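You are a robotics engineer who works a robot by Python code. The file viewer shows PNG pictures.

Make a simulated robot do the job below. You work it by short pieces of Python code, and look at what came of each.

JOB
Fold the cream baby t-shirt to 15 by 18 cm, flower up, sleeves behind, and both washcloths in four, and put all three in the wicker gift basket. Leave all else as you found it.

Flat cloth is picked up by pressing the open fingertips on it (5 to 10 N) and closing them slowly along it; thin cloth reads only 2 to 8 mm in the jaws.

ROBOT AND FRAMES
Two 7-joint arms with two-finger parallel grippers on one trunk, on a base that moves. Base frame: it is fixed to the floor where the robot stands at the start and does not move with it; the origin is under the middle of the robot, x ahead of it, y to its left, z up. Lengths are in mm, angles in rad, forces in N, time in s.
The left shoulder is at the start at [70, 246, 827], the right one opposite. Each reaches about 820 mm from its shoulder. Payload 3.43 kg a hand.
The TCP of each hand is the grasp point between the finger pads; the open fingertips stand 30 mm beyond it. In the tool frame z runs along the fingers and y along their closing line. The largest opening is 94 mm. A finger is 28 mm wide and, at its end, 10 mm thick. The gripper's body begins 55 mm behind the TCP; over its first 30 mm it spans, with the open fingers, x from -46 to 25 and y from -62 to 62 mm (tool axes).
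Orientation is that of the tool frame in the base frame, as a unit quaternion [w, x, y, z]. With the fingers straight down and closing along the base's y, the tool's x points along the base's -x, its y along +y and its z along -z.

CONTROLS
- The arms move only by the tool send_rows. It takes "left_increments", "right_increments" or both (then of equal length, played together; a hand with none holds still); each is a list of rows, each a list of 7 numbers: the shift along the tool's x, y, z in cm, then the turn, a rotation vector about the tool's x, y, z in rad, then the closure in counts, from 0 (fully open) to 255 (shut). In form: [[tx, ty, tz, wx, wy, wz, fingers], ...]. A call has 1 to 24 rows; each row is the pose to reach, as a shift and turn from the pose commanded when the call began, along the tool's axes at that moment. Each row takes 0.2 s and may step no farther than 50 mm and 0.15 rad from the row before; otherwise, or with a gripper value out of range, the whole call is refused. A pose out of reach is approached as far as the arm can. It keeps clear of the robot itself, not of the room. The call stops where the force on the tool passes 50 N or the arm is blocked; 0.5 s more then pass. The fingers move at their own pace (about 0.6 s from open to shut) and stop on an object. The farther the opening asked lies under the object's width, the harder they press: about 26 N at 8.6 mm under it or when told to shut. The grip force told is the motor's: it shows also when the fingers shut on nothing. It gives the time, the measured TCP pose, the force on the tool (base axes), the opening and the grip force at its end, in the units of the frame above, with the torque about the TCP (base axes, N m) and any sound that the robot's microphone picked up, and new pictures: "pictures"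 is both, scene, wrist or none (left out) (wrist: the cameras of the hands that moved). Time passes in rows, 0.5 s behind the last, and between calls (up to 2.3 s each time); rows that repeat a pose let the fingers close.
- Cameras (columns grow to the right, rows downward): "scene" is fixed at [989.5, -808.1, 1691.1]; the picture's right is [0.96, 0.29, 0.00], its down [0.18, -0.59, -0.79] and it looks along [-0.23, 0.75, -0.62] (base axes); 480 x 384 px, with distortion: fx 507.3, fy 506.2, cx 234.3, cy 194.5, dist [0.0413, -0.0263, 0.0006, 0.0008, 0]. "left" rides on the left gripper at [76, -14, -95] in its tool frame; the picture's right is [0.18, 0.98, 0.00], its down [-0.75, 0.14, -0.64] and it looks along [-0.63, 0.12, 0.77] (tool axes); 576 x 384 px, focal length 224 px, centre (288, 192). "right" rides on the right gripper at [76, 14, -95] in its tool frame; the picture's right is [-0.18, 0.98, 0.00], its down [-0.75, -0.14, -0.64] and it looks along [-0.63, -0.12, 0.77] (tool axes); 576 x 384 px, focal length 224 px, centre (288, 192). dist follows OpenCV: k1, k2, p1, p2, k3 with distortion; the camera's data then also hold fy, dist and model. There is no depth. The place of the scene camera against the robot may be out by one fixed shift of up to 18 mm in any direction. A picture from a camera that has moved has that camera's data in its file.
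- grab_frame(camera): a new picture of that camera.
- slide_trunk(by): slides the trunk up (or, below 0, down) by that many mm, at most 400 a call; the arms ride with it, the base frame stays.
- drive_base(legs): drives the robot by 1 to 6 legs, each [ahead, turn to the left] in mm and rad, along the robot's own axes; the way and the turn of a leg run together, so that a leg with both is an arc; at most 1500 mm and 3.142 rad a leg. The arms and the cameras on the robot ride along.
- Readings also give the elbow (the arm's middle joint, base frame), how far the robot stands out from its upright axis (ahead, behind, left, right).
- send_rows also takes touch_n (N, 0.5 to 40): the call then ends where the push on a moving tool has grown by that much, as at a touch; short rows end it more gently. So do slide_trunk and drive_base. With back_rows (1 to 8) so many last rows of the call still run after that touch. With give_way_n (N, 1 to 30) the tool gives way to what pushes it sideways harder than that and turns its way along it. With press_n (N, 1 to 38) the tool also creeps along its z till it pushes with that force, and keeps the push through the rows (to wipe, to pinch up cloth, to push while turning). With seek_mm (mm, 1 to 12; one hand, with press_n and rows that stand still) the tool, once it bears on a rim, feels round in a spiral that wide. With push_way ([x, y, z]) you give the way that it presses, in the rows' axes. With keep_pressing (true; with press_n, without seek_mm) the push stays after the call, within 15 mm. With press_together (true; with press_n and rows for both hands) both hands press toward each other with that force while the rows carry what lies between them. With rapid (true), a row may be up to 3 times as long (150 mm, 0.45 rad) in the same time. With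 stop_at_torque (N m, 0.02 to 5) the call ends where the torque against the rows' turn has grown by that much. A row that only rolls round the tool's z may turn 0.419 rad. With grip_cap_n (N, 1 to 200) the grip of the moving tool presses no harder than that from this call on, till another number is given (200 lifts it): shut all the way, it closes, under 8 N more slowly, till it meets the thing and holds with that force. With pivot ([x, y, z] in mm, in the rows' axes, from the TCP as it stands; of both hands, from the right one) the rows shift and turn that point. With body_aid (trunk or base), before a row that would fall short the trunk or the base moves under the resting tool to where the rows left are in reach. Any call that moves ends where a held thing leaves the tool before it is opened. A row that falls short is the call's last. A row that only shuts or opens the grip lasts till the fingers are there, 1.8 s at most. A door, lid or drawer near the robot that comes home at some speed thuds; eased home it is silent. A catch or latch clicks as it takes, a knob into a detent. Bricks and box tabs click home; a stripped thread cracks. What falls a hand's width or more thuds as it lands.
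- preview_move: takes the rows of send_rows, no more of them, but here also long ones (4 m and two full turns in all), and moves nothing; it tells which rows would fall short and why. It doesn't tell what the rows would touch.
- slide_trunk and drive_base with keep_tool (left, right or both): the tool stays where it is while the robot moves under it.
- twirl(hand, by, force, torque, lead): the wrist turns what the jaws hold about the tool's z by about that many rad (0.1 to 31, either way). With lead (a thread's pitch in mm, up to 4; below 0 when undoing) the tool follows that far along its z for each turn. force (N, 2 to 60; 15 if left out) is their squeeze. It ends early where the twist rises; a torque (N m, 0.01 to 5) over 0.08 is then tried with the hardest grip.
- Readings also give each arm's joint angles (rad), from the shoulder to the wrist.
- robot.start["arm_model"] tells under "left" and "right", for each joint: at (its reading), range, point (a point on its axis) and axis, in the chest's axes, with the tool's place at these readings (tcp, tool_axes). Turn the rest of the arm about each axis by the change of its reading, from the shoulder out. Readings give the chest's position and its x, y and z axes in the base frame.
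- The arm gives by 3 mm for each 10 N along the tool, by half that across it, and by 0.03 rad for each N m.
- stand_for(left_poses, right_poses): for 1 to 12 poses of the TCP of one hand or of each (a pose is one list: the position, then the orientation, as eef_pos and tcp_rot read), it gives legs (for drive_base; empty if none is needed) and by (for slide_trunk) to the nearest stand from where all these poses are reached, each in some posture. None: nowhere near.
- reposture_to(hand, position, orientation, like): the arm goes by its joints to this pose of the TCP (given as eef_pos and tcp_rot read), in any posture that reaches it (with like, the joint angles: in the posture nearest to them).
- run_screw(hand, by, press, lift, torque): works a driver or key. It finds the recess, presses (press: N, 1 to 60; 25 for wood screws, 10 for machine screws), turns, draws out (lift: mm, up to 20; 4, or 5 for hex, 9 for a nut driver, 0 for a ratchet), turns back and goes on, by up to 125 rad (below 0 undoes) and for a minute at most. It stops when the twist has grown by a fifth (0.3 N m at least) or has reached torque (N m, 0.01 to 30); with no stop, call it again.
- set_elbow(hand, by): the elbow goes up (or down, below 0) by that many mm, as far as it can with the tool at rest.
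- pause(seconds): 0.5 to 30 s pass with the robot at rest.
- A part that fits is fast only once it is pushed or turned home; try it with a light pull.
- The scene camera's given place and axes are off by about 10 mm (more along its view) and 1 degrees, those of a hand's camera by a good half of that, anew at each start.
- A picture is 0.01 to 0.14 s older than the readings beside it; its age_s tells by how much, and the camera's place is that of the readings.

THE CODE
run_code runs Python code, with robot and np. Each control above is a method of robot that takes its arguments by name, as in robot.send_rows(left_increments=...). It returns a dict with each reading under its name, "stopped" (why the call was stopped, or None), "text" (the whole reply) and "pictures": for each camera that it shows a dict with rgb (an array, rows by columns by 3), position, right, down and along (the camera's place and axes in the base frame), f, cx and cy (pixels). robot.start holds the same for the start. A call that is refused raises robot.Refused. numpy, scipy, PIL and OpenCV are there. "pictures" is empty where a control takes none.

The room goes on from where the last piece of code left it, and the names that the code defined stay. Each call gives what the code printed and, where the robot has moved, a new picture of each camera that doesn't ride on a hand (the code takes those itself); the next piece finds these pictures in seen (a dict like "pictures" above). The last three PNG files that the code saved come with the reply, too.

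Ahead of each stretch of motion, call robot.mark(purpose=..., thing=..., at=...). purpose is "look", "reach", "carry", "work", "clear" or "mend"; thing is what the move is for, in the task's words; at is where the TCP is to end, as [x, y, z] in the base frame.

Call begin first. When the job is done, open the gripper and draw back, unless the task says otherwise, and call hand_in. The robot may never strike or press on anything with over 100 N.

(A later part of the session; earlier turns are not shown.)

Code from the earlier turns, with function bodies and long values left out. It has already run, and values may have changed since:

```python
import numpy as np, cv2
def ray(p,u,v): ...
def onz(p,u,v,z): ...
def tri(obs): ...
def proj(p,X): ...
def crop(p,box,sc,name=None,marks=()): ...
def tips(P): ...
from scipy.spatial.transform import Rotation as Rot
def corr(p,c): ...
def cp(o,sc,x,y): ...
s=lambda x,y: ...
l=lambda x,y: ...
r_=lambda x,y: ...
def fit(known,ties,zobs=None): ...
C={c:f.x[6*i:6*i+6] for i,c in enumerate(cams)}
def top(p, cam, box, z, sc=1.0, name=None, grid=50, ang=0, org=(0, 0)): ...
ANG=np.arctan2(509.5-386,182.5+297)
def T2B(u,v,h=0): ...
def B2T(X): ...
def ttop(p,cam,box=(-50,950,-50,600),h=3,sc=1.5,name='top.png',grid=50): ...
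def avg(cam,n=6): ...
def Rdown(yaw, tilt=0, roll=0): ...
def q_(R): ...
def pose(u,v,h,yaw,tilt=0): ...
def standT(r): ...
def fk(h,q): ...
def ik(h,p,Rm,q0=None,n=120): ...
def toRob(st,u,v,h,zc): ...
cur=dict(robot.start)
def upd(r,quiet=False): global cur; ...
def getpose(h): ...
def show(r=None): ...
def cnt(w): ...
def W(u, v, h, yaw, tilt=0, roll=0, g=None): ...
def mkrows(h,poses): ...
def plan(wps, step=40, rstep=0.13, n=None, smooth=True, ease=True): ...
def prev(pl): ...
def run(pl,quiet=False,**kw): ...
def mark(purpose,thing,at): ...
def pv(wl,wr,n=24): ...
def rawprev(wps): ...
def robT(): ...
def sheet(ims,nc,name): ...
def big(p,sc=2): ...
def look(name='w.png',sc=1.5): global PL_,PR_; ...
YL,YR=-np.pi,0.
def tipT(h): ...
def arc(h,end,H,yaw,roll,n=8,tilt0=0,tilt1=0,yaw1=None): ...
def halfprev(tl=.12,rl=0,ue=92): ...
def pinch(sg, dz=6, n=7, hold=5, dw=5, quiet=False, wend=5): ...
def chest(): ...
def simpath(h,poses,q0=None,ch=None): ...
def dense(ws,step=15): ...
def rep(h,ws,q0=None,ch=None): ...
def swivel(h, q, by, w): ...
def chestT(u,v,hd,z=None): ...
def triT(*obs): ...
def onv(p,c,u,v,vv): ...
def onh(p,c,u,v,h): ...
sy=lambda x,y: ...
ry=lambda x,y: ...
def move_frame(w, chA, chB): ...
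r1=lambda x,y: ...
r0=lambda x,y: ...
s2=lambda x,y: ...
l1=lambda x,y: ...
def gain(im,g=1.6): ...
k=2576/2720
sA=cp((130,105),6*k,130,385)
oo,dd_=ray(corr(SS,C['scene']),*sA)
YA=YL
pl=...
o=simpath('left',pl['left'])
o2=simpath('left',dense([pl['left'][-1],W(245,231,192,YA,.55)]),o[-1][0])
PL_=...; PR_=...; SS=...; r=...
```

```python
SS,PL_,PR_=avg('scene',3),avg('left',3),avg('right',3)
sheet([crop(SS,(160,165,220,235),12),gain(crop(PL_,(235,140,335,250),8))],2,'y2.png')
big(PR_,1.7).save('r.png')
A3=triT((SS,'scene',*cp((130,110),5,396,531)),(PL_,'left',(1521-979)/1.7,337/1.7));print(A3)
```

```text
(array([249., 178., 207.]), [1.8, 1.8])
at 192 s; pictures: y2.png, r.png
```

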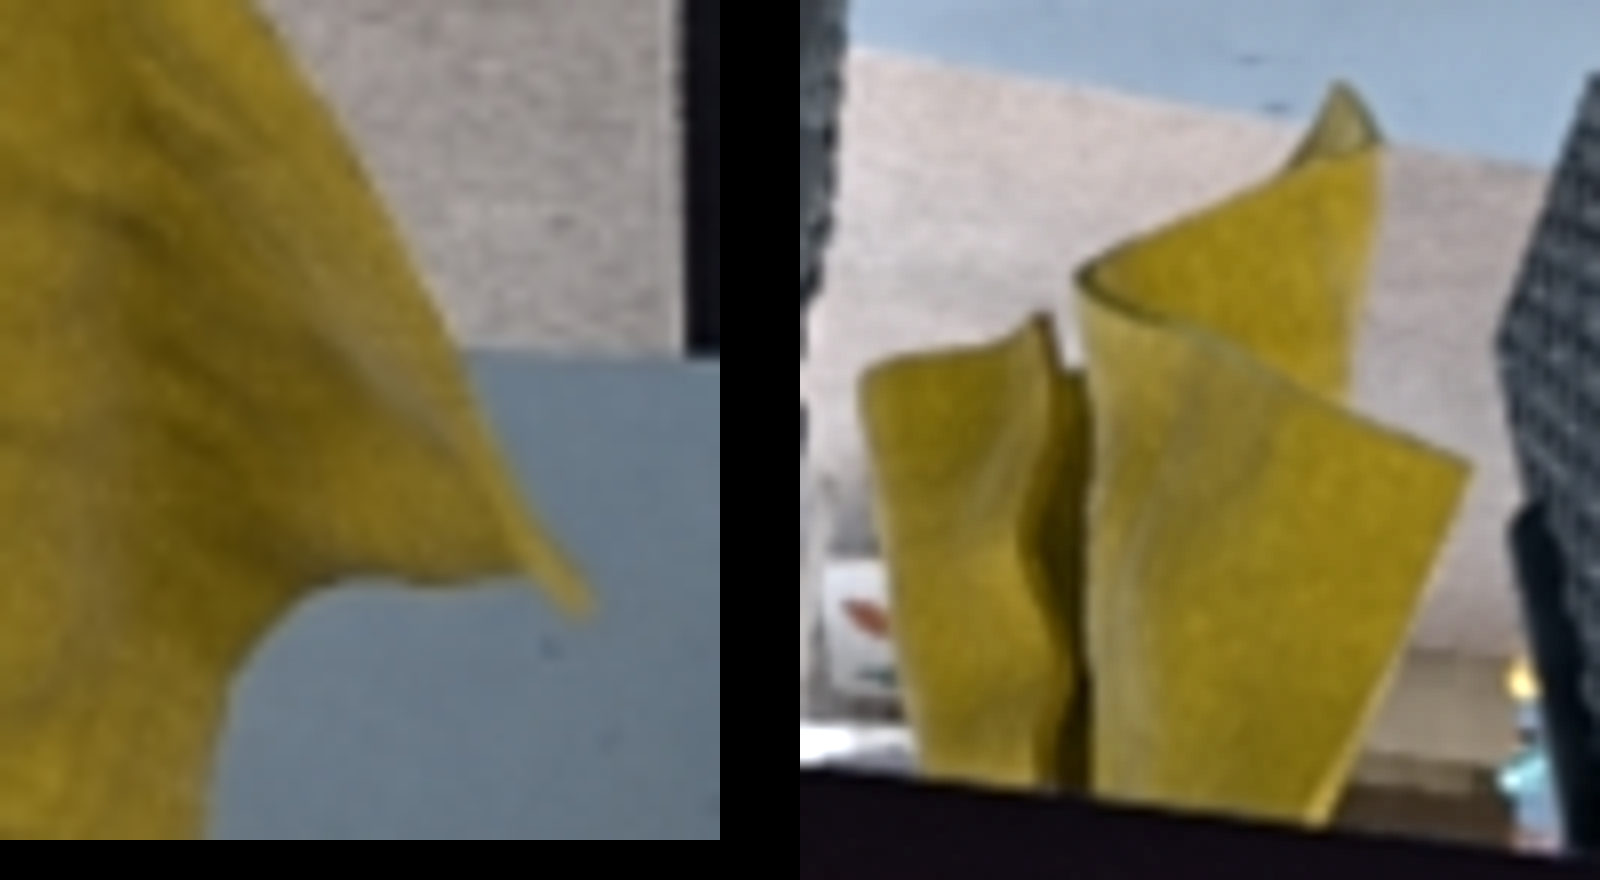

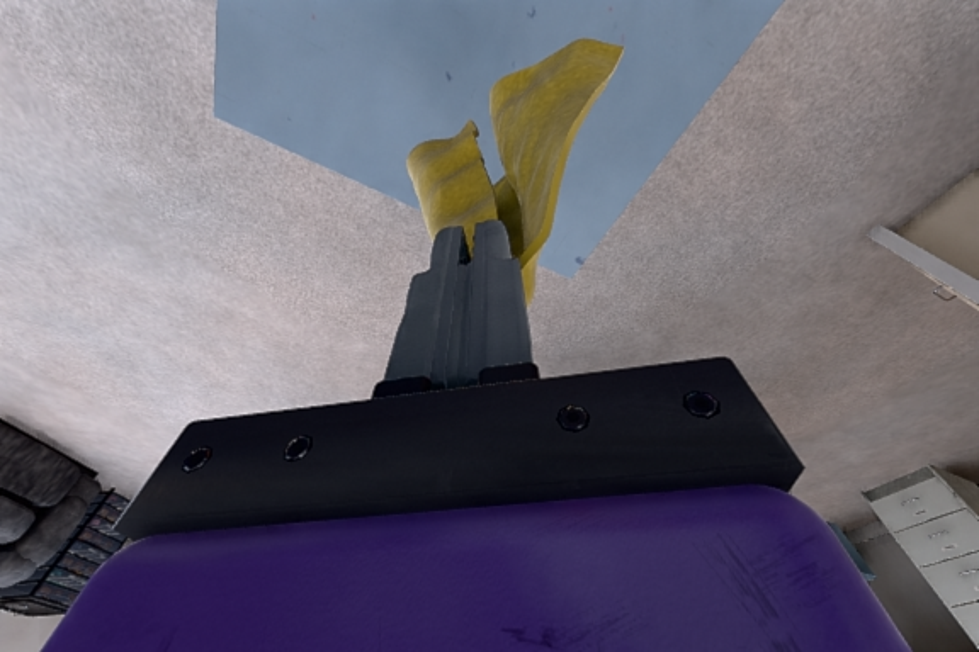

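```python
def edge_dir(obs):
    # obs: (pic,cam,(u0,v0),(u1,v1)) image lines along one edge -> 3D direction in table axes
    N=[]
    for p,c,a,b in obs:
        q=corr(p,C[c]);n=np.cross(ray(q,*a)[1],ray(q,*b)[1]);N.append(n/np.linalg.norm(n))
    d=np.linalg.svd(np.array(N))[2][-1]
    return Rot.from_euler('z',-ANG).apply(d)
sc_=lambda x,y:cp((160,165),12,x,y);lc=lambda x,y:cp((235,140),8,x-800,y);rc=lambda x,y:(x/1.7,y/1.7)
print(triT((SS,'scene',*sc_(588,618)),(PL_,'left',*lc(1474,465)),(PR_,'right',*rc(624,47))))
e1=edge_dir([(SS,'scene',sc_(595,605),sc_(470,400)),(PL_,'left',lc(1474,465),lc(1390,655)),(PR_,'right',rc(624,47),rc(595,100))])
e2=edge_dir([(SS,'scene',sc_(583,622),sc_(528,575)),(PL_,'left',lc(1474,465),lc(1320,398)),(PR_,'right',rc(624,47),rc(590,39))])
e1*=np.sign(e1[2]);e2*=np.sign(e2[1]);n=np.cross(e1,e2);print(e1,e2,e1@e2,n/np.linalg.norm(n),'bisector',-(e1+e2)/np.linalg.norm(e1+e2))
```

```text
(array([249., 178., 207.]), [1.5, 2.1, 1.0])
[-0.49  0.23  0.84] [-0.31  0.85 -0.43] -0.018830314022033792 [-0.81 -0.47 -0.34] bisector [ 0.57 -0.77 -0.29]
at 192 s; pictures: none, as the robot has not moved
```

```python
def WR(tip,up,nrm,g=None):
    # waypoint from table-axes tip, tool up direction and closing direction (tool y)
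    up=np.array(up,float);up/=np.linalg.norm(up);y=np.array(nrm,float);y-=up*(y@up);y/=np.linalg.norm(y);z=-up;x=np.cross(y,z)
    R=Rot.from_euler('z',ANG)*Rot.from_matrix(np.array([x,y,z]).T)
    return (T2B(*tip)-R.apply([0,0,30]),R,g),-x
nA=np.array([.81,.47,.34]);upA=np.array([0.03,-.55,.83]);upA/=np.linalg.norm(upA)
shift=np.array([55,85,0.]);Apt=np.array([249,178,207.])+shift
wg,fr=WR(Apt,upA,-nA);print('front',fr)
pre=Apt-25*upA+10*fr-48*fr+15*upA
wp,_=WR(pre,upA,-nA,56)
mid=W(385,215,235,YL-.5,.5)
pl=plan({'left':[mid,wp],'right':[W(180,262,365,-2.5),W(165+shift[0],230+shift[1],365,-2.5)]},step=12,rstep=.11)
o=simpath('left',pl['left']);print('max elbow u',max(x[2][0] for x in o),o[-1][0],pre)
r=prev(pl)
if 'every row' in r['text'] and max(x[2][0] for x in o)<750:
    r=run(pl)
    r=upd(robot.pause(seconds=3),True)
    SS,PL_,PR_=avg('scene',2),avg('left',2),avg('right',2)
    sheet([crop(SS,(150,90,310,250),5),gain(big(PL_,1.7),1.2)],2,'y2.png');big(PR_,1.7).save('r.png')
```

```text
front [-0.58  0.67  0.46]
max elbow u 741.8725891704051 [ 1.85 -0.02  1.1   1.26 -0.03 -1.86 -0.98] [325.82 243.14 181.05]
14 rows; every row is in reach
stopped: None t 195.5 
 left: tip(T) [326.1 243.1 181. ] F [2.7, -0.2, 0.1] w 56.2 g 0.0 elbow(T) [592. 309. 463.] q [1.85, -0.02, 1.1, 1.25, -0.02, -1.87, -0.98]
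 right: tip(T) [219.4 314.6 364.7] F [-0.3, -0.8, 0.1] w 2.9 g 25.3 elbow(T) [-92. 444. 586.] q [2.84, 0.87, 0.97, 2.29, -0.15, -1.81, 2.73]
["left joints allow a turn about the tool's z of: [2.967, -2.443]", "right joints allow a turn about the tool's z of: [0.349, -6.283]"]
at 199 s; pictures: scene, y2.png, r.png
```

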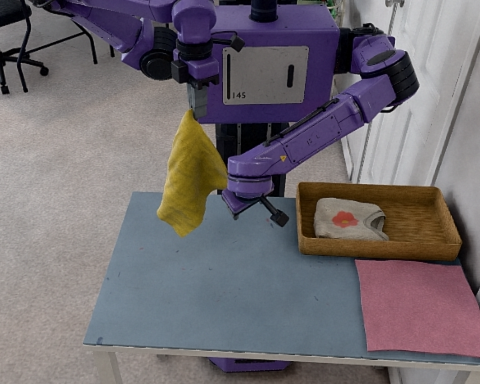

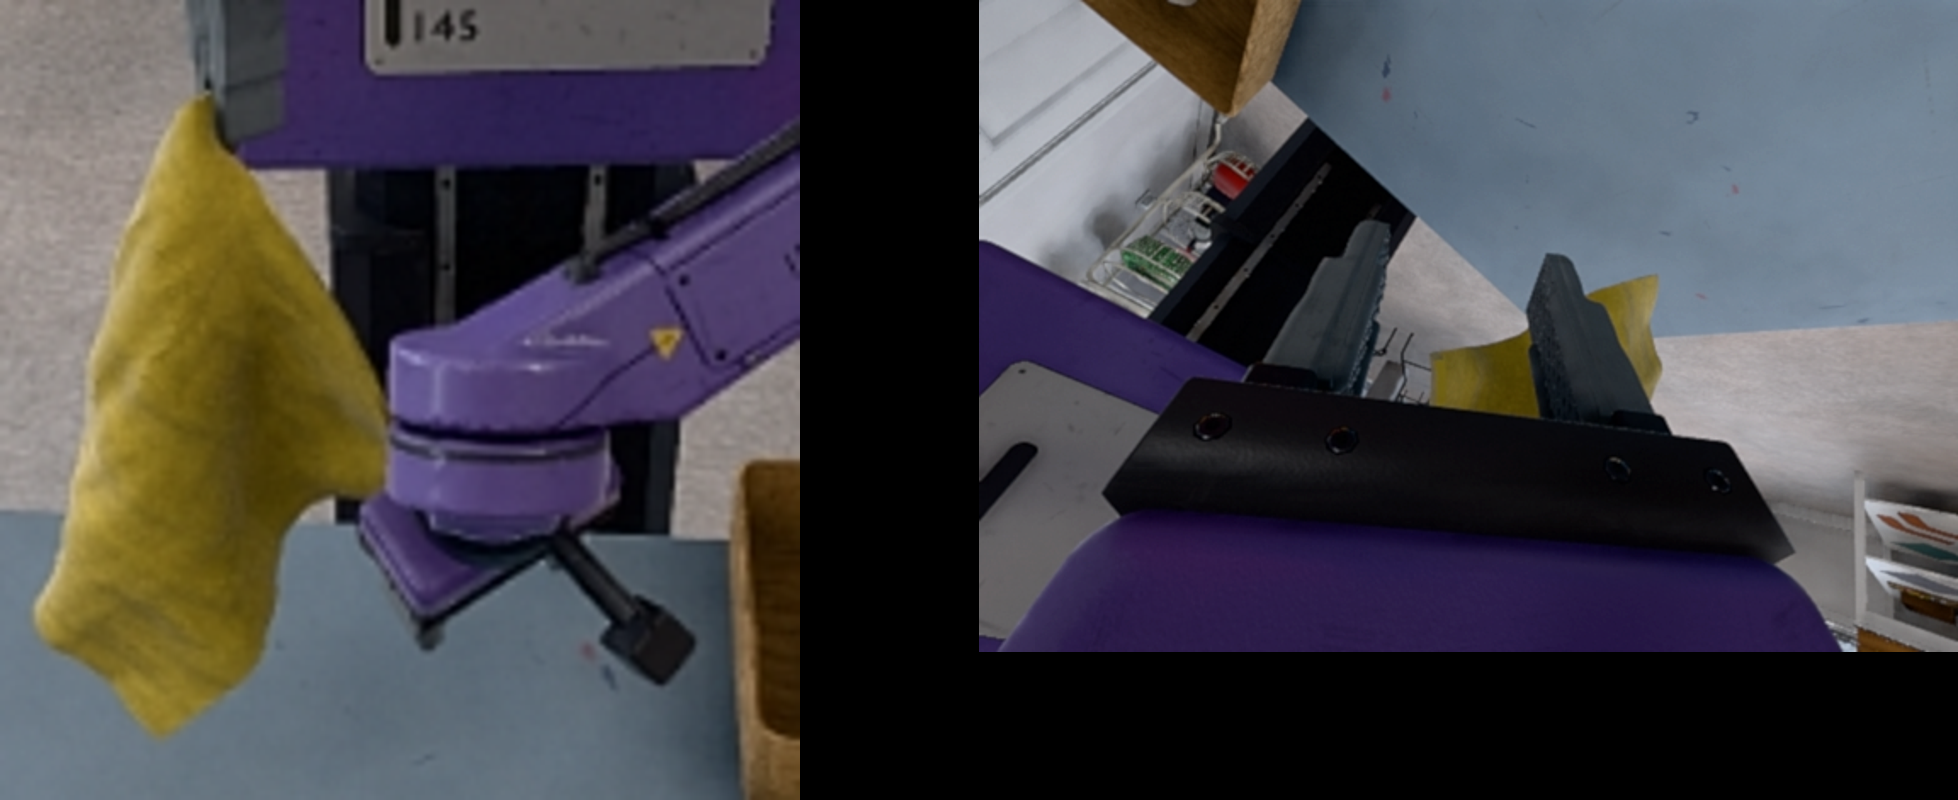

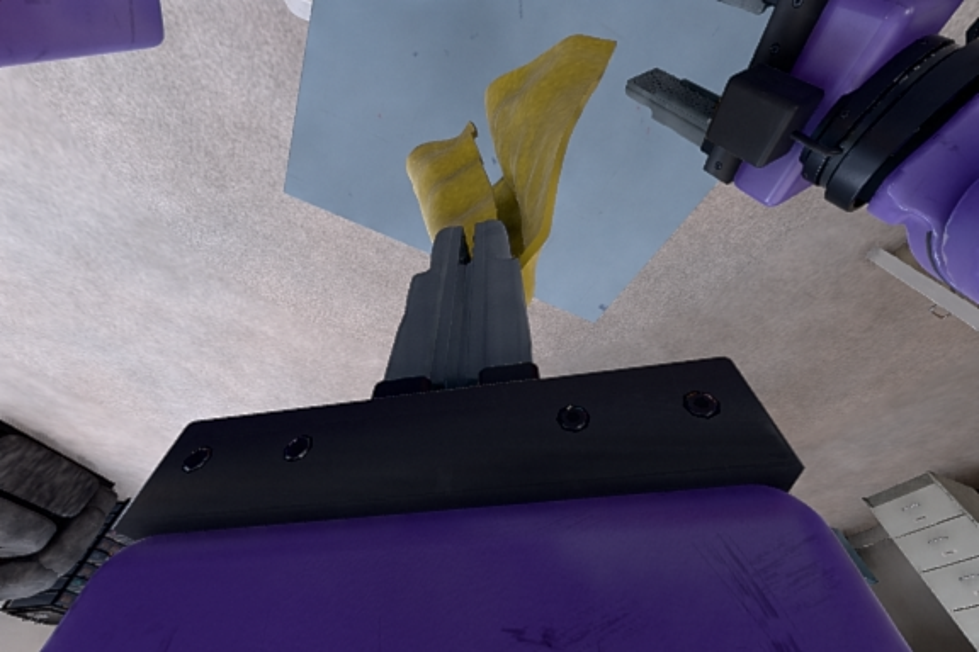

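```python
oo,dd_=ray(corr(PR_,C['right']),616/1.7,41/1.7)
gp=tipT('right');L0=np.linalg.norm(np.array([249,178,207.])-[165.4,230.2,364.6])
cands=[B2T(oo+dd_*t) for t in np.arange(220,380,1.)];Apt=min(cands,key=lambda X:abs(np.linalg.norm(X-gp)-L0));print(Apt)
tg=Apt-25*upA+10*fr
mark('reach','yellow washcloth',T2B(*(tg+30*upA)))
wg,_=WR(tg,upA,-nA,56)
r=run(plan({'left':[wg]},step=14))
SS,PL_,PR_=avg('scene',2),avg('left',2),avg('right',2)
sheet([crop(PR_,(270,0,470,150),4),gain(crop(PL_,(200,110,400,260),4),1.2)],2,'y2.png')
```

```text
[304.93 266.3  206.53]
stopped: None t 200.2 
 left: tip(T) [298.2 287.  190.3] F [2.6, -0.8, -0.1] w 56.2 g 0.0 elbow(T) [587. 312. 478.] q [1.9, -0.04, 1.13, 1.39, -0.04, -1.75, -0.93]
 right: tip(T) [219.3 314.6 364.7] F [-0.7, -0.7, 0.0] w 2.9 g 25.3 elbow(T) [-92. 444. 586.] q [2.84, 0.88, 0.97, 2.29, -0.15, -1.81, 2.73]
["left joints allow a turn about the tool's z of: [3.142, -2.094]"]
at 200 s; pictures: scene, y2.png
```

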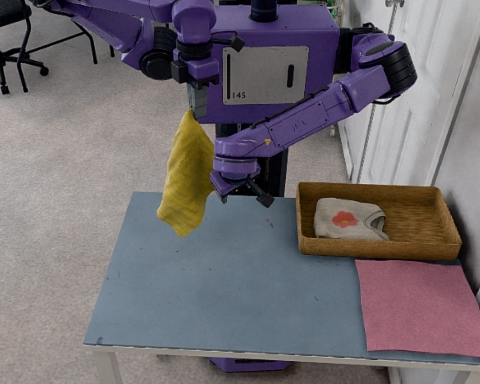

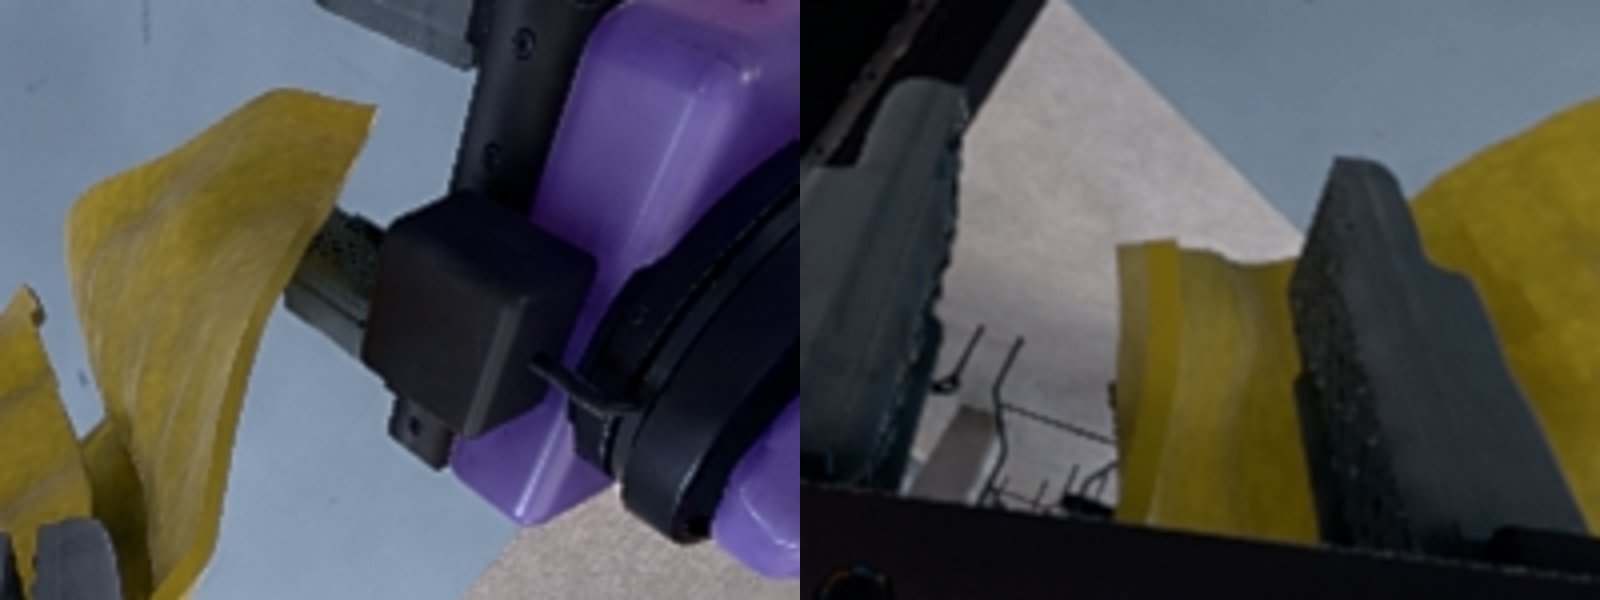

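```python
p,R=getpose('left')
r=run({'left':[(p,R,0.)]})
if cur['left_gripper_width']>1.5:
    mark('work','yellow washcloth',T2B(415,290,310))
    pl=plan({'left':[W(350,290,215,YL-.55,.15,.3),W(418,290,280,YL)],'right':[W(222,305,335,-1.4),W(228,290,285,0)]},step=14,rstep=.125)
    o=simpath('left',pl['left']);print('max elbow u',max(x[2][0] for x in o))
    print([round(np.linalg.norm((a[0]+a[1].apply([0,0,30]))-(b[0]+b[1].apply([0,0,30])))) for a,b in zip(pl['left'],pl['right'])])
    r=prev(pl)
    if 'every row' in r['text'] and max(x[2][0] for x in o)<750:
        r=run(pl)
        look('w1.png');SS=avg('scene',2);crop(SS,(170,100,350,310),5,'s1.png')
```

```text
stopped: None t 201.0 
 left: tip(T) [298.1 286.7 190.1] F [2.7, -0.8, -0.3] w 7.2 g 25.8 elbow(T) [587. 312. 478.] q [1.9, -0.04, 1.13, 1.39, -0.04, -1.75, -0.93]
 right: tip(T) [219.3 314.6 364.7] F [-0.6, -0.5, 0.2] w 2.9 g 25.9 elbow(T) [-92. 444. 586.] q [2.84, 0.88, 0.97, 2.29, -0.15, -1.81, 2.73]
["left joints allow a turn about the tool's z of: [3.142, -2.094]"]
max elbow u 679.5187254504265
[193, 191, 190, 188, 186, 184, 182, 180, 178, 176, 175, 175, 174, 174, 175, 175, 176, 177, 179, 182, 185, 188, 190]
23 rows; every row is in reach
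stopped: None t 206.4 
 left: tip(T) [418.5 290.8 279.1] F [-1.0, -0.1, -0.2] w 6.8 g 26.1 elbow(T) [680. 453. 637.] q [2.66, 0.32, 0.93, 2.1, -0.31, -1.26, -0.14]
 right: tip(T) [228.3 290.6 284.9] F [-0.6, -0.7, 1.0] w 2.9 g 25.3 elbow(T) [-100.  354.  481.] q [2.06, 0.98, 1.48, 2.35, -0.52, -1.96, 0.53]
["left joints allow a turn about the tool's z of: [4.189, -3.491]", "right joints allow a turn about the tool's z of: [3.142, -4.189]"]
at 208 s; pictures: scene, w1.png, s1.png
```

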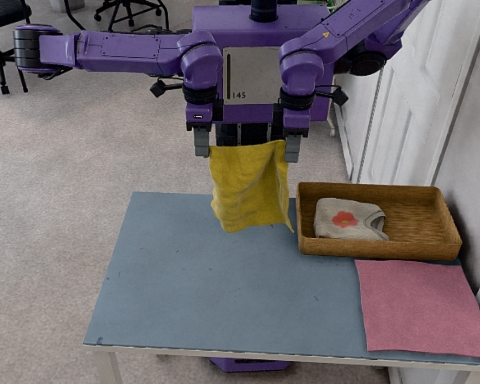

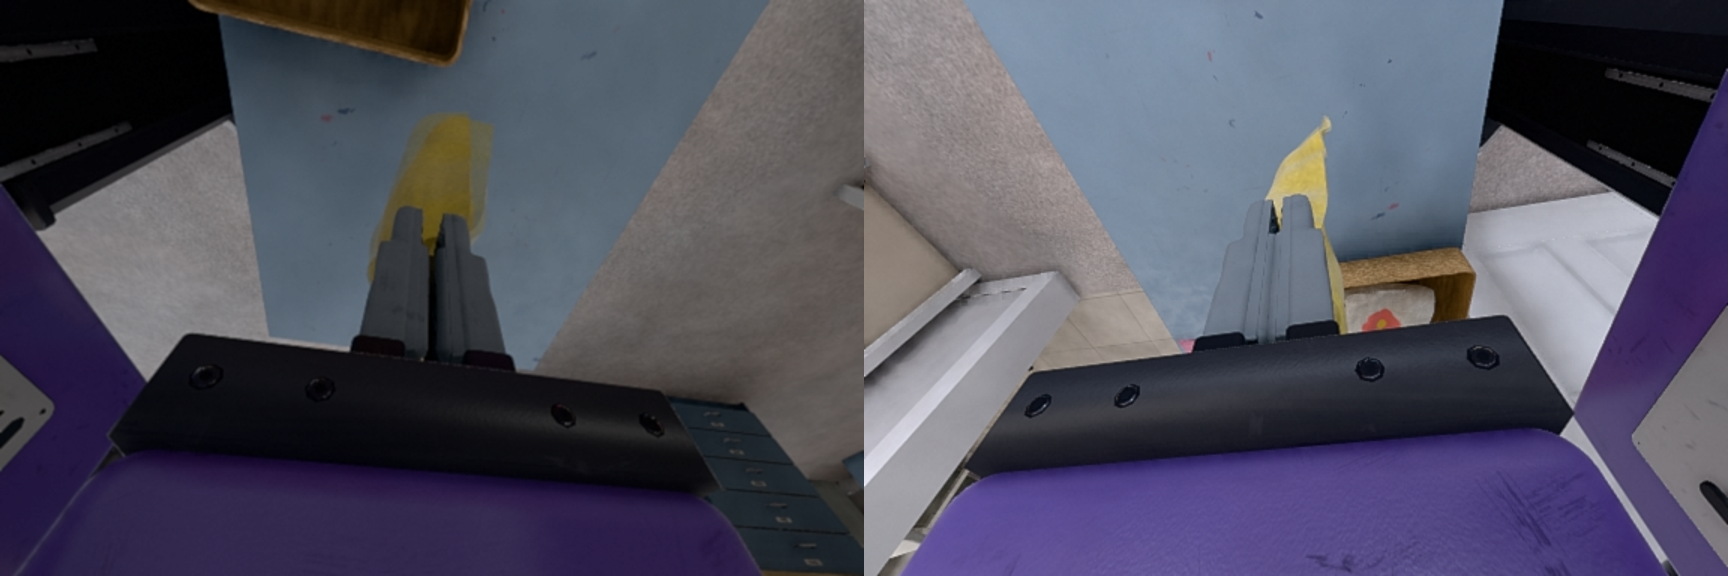

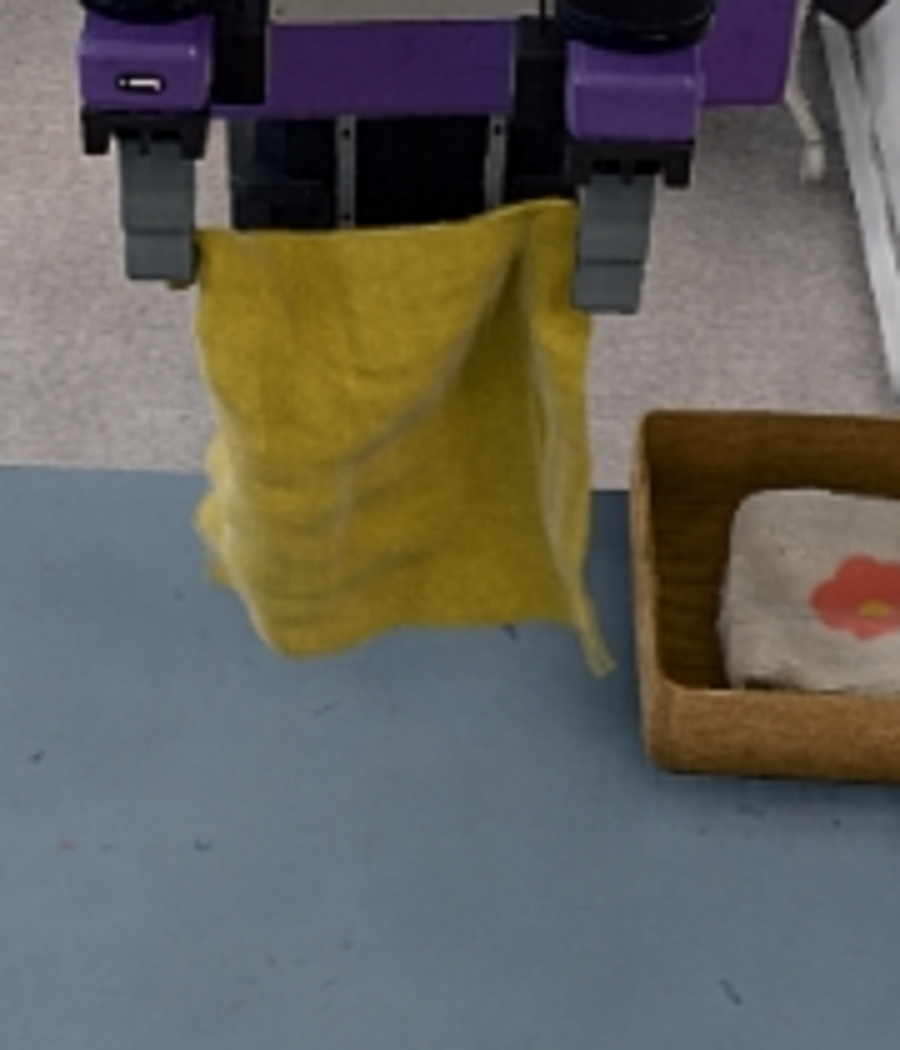

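```python
mark('work','yellow washcloth',T2B(424,70,45))
path=[(312,245),(300,215),(250,172),(185,108),(120,48),(72,15)]
pl=plan({'left':[W(425,v,h-4*(1-i/5),YL) for i,(v,h) in enumerate(path)],'right':[W(221,v,h+2*(1-i/5),0) for i,(v,h) in enumerate(path)]},step=20)
o=simpath('left',pl['left']);print('max elbow u',max(x[2][0] for x in o))
r=prev(pl)
if 'every row' in r['text'] and max(x[2][0] for x in o)<750:
    r=run(pl)
    look('w1.png');SS=avg('scene',2);crop(SS,(150,190,330,360),6,'s1.png')
```

```text
max elbow u 681.4379347313932
22 rows; every row is in reach
stopped: None t 213.1 
 left: tip(T) [425.2  71.7  16.3] F [0.0, 1.0, 0.7] w 6.8 g 25.8 elbow(T) [592. 302. 417.] q [1.72, -0.05, 0.71, 1.05, -0.6, -1.1, -0.56]
 right: tip(T) [221.2  72.6  15.2] F [-0.6, 0.3, 0.6] w 2.9 g 25.2 elbow(T) [-16. 283. 342.] q [1.38, 0.64, 1.39, 1.44, -1.26, -1.49, -0.2]
["left joints allow a turn about the tool's z of: [2.618, -3.316]", "right joints allow a turn about the tool's z of: [3.316, -2.793]"]
at 213 s; pictures: scene, w1.png, s1.png
```

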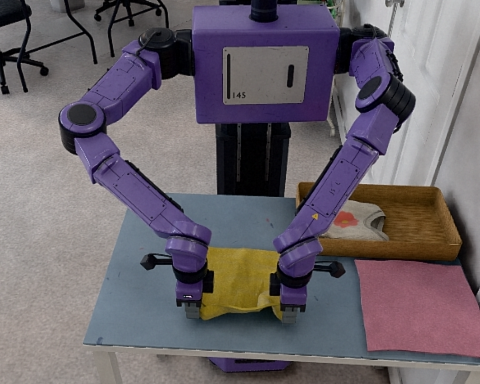

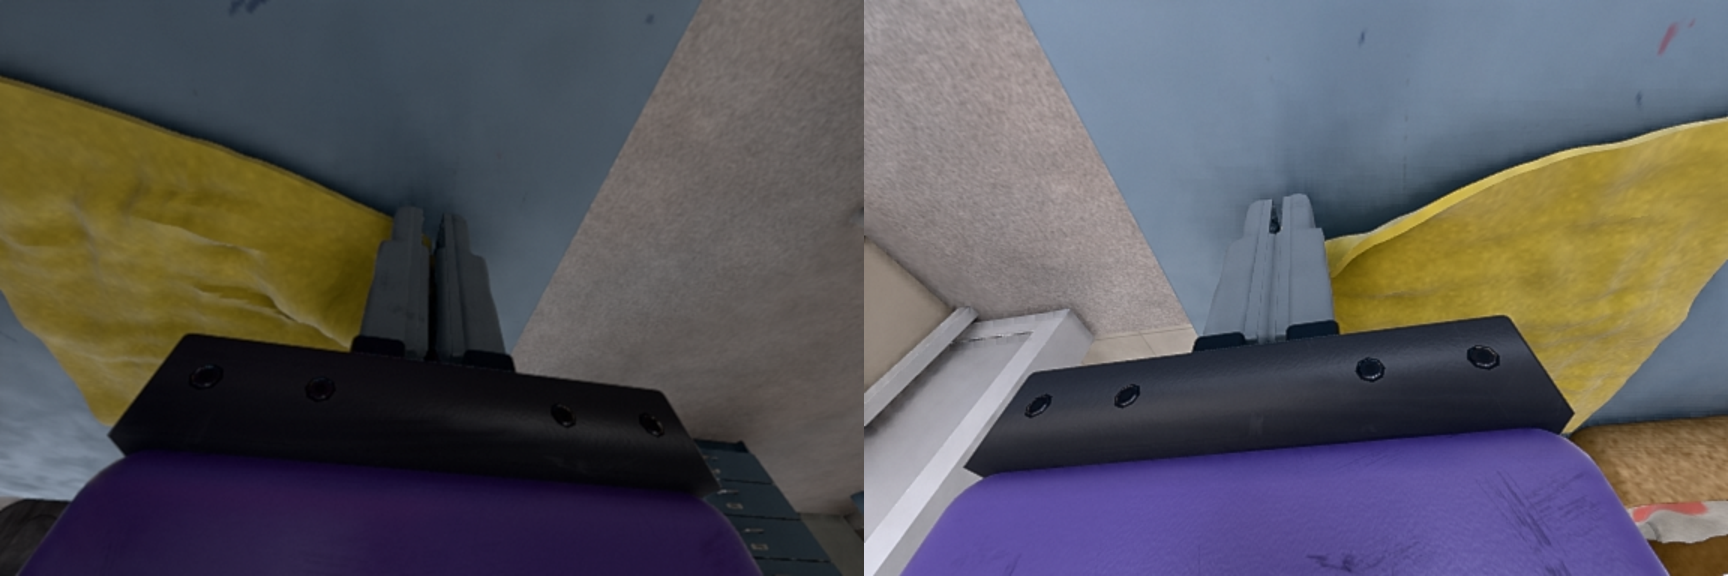

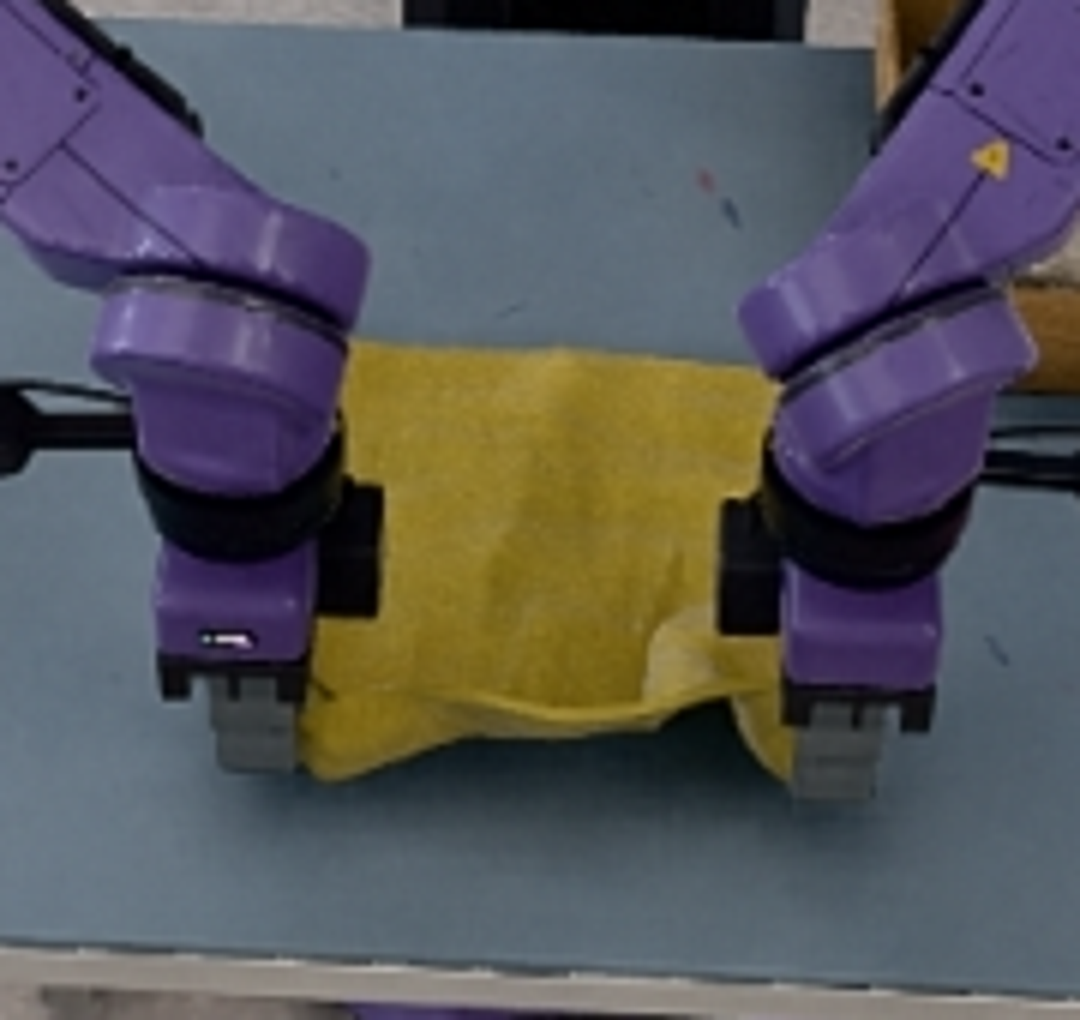

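```python
box=(140,500,20,360)
sheet([ttop(p,c,box,4,1.8,None,25) for p,c in((SS,'scene'),(PL_,'left'),(PR_,'right'))],3,'top.png')
```

```text
at 213 s; pictures: top.png
```

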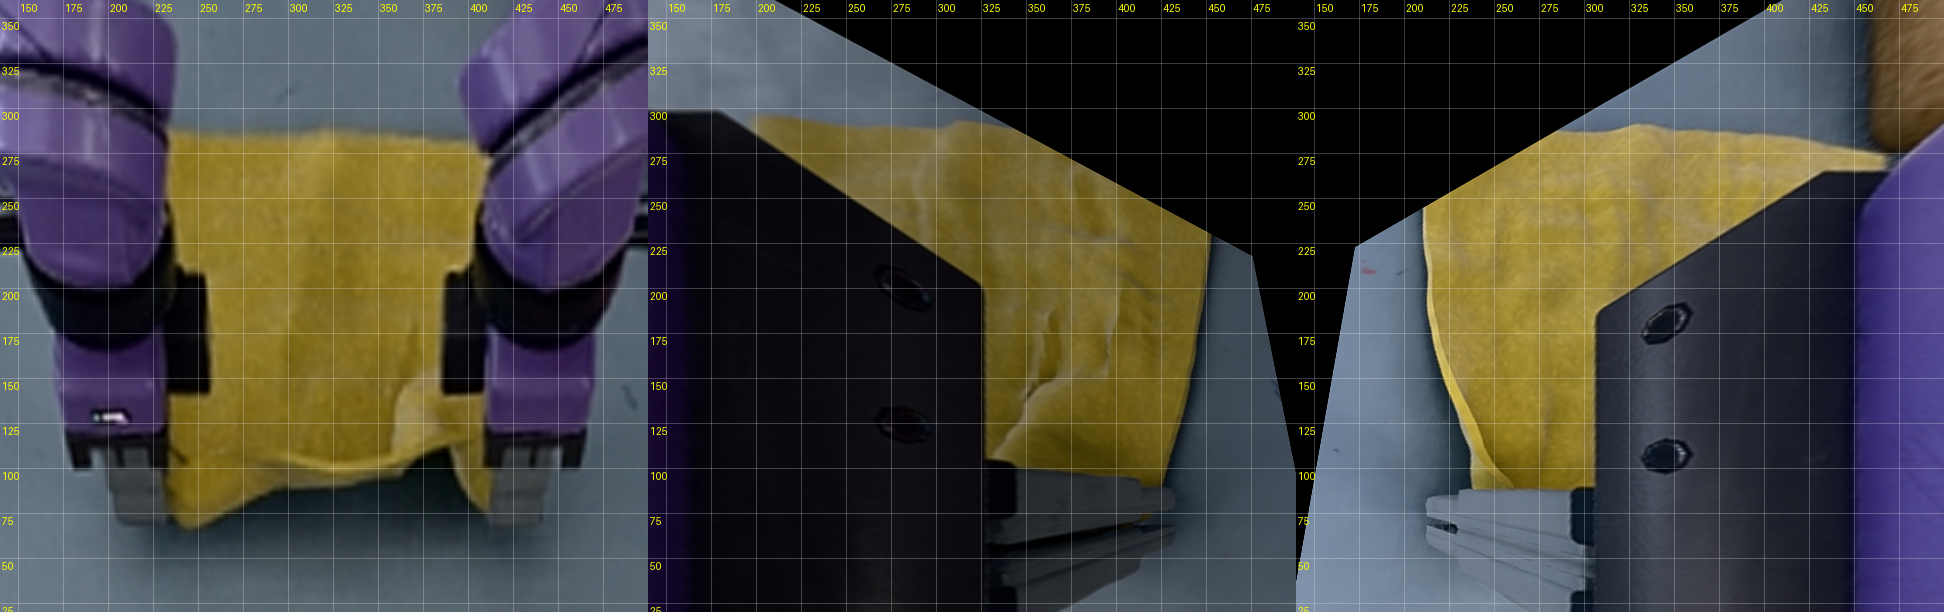

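```python
mark('work','yellow washcloth',T2B(196,66,42))
r=run(plan({'left':[W(434,64,12,YL)],'right':[W(197,68,12,0)]},n=4,ease=False))
mark('clear','yellow washcloth',T2B(205,50,75))
pl=plan({'left':[W(434,46,14,YL,g=44),W(430,44,28,YL),W(424,48,55,YL,g=40)],'right':[W(197,50,14,0,g=44),W(200,48,28,0),W(210,55,55,0,g=40)]},step=12)
r=prev(pl)
r=run(pl)
look('w1.png');SS=avg('scene',3)
box=(140,500,-10,330)
sheet([ttop(p,c,box,4,1.8,None,25) for p,c in((SS,'scene'),(PL_,'left'),(PR_,'right'))],3,'top.png')
```

```text
stopped: None t 214.5 
 left: tip(T) [430.8  64.2  11.4] F [-8.2, -2.5, -0.7] w 6.8 g 25.7 elbow(T) [590. 301. 408.] q [1.69, -0.06, 0.71, 1.0, -0.6, -1.13, -0.59]
 right: tip(T) [200.3  68.1  12.9] F [7.8, 1.6, 1.0] w 2.9 g 24.4 elbow(T) [-29. 288. 344.] q [1.38, 0.68, 1.38, 1.44, -1.26, -1.47, -0.26]
["left joints allow a turn about the tool's z of: [2.618, -3.491]", "right joints allow a turn about the tool's z of: [3.316, -2.793]"]
7 rows; every row is in reach
stopped: None t 216.6 
 left: tip(T) [426.7  47.5  55.3] F [0.1, -0.1, 0.1] w 40.3 g 0.0 elbow(T) [586. 302. 422.] q [1.74, -0.07, 0.74, 0.94, -0.51, -1.25, -0.59]
 right: tip(T) [206.4  54.9  53.6] F [-0.2, -0.6, -0.1] w 40.0 g 0.1 elbow(T) [-23. 283. 361.] q [1.45, 0.66, 1.4, 1.43, -1.17, -1.57, -0.22]
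["left joints allow a turn about the tool's z of: [2.618, -3.665]", "right joints allow a turn about the tool's z of: [4.363, -2.793]"]
at 217 s; pictures: scene, w1.png, top.png
```

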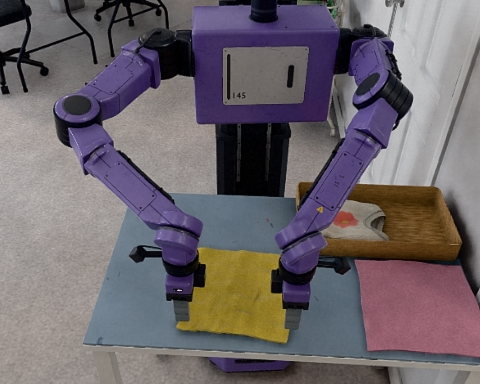

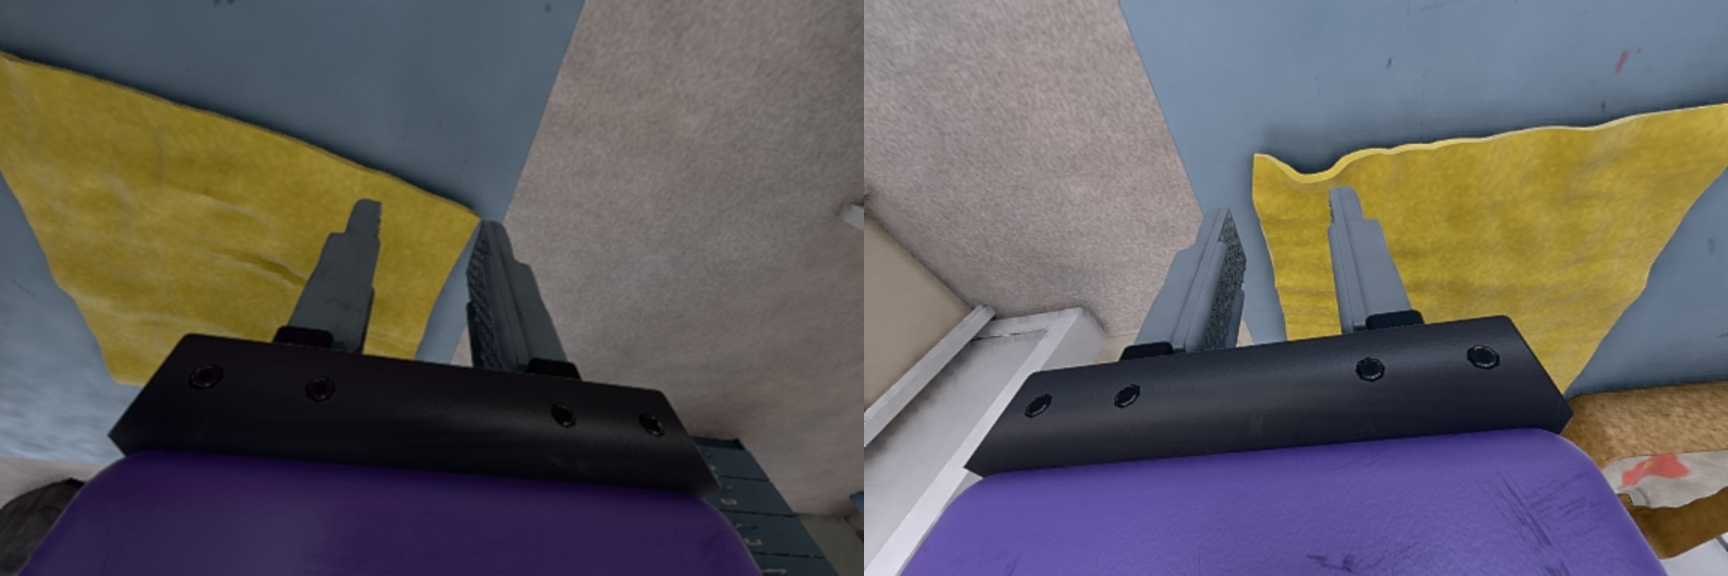

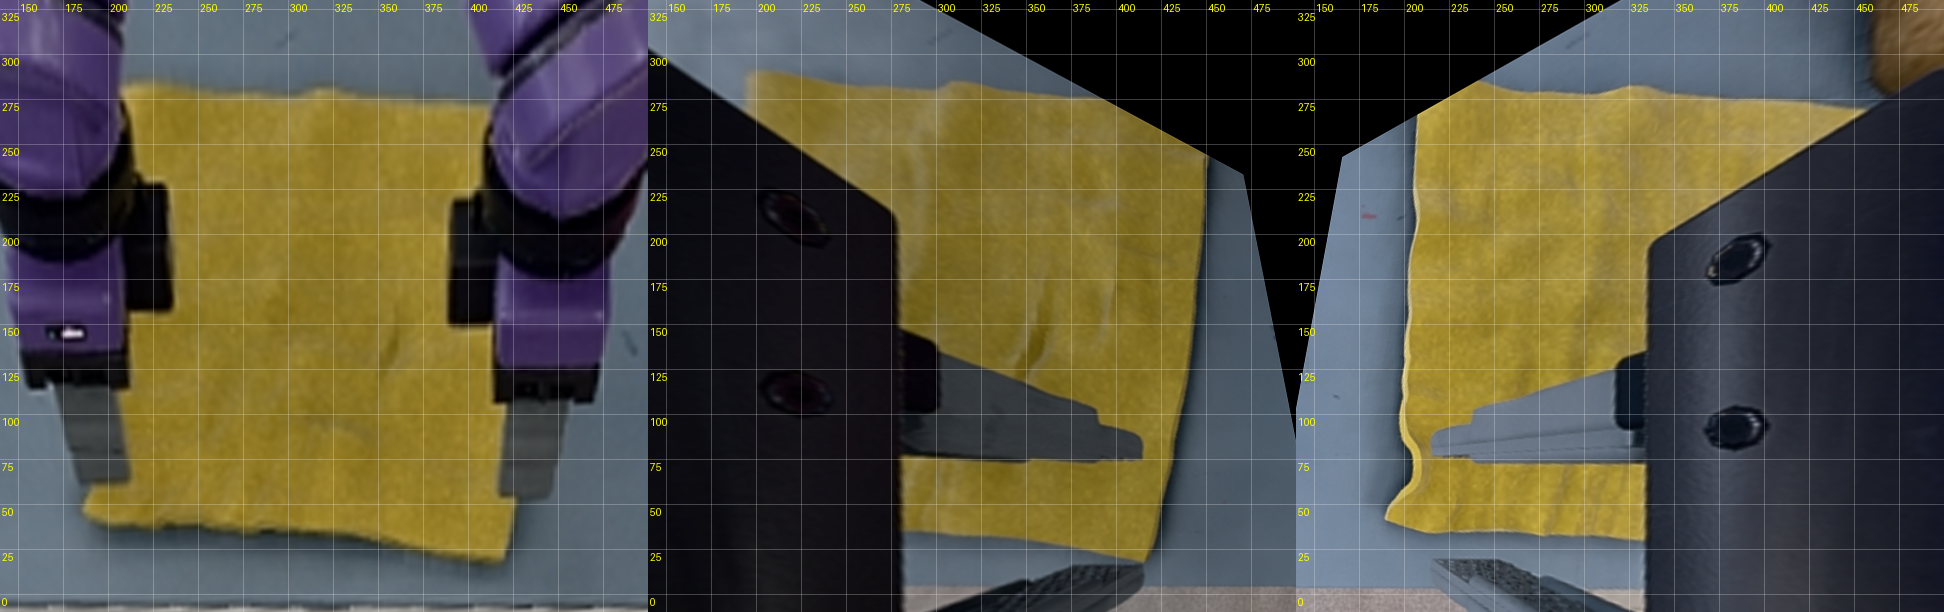

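```python
mark('reach','yellow washcloth',T2B(218,45,33))
pl=plan({'left':[W(396,33,40,YL-.07,g=34),W(390,31,14,YL-.07)],'right':[W(216,47,40,-.05,g=34),W(218,45,14,-.05)]},step=20)
r=prev(pl)
if 'every row' in r['text']:
    r=run(pl,quiet=True)
    r=pinch({'left':-1,'right':1},dz=6,hold=6,wend=7)
    look('w1.png');SS=avg('scene',3)
    sheet([ttop(p,c,box,4,1.8,None,25) for p,c in((SS,'scene'),(PL_,'left'),(PR_,'right'))],3,'top.png')
```

```text
5 rows; every row is in reach
stopped: None t 226.3 
 left: tip(T) [390.7  43.7   4.8] F [0.1, -2.0, 6.0] w 5.4 g 5.8 elbow(T) [543. 307. 366.] q [1.55, -0.22, 0.72, 0.66, -0.51, -1.26, -0.69]
 right: tip(T) [219.2  57.8   3.9] F [-0.7, -1.4, 7.3] w 4.3 g 25.7 elbow(T) [ -6. 279. 337.] q [1.36, 0.6, 1.38, 1.35, -1.26, -1.46, -0.22]
at 226 s; pictures: scene, w1.png, top.png
```

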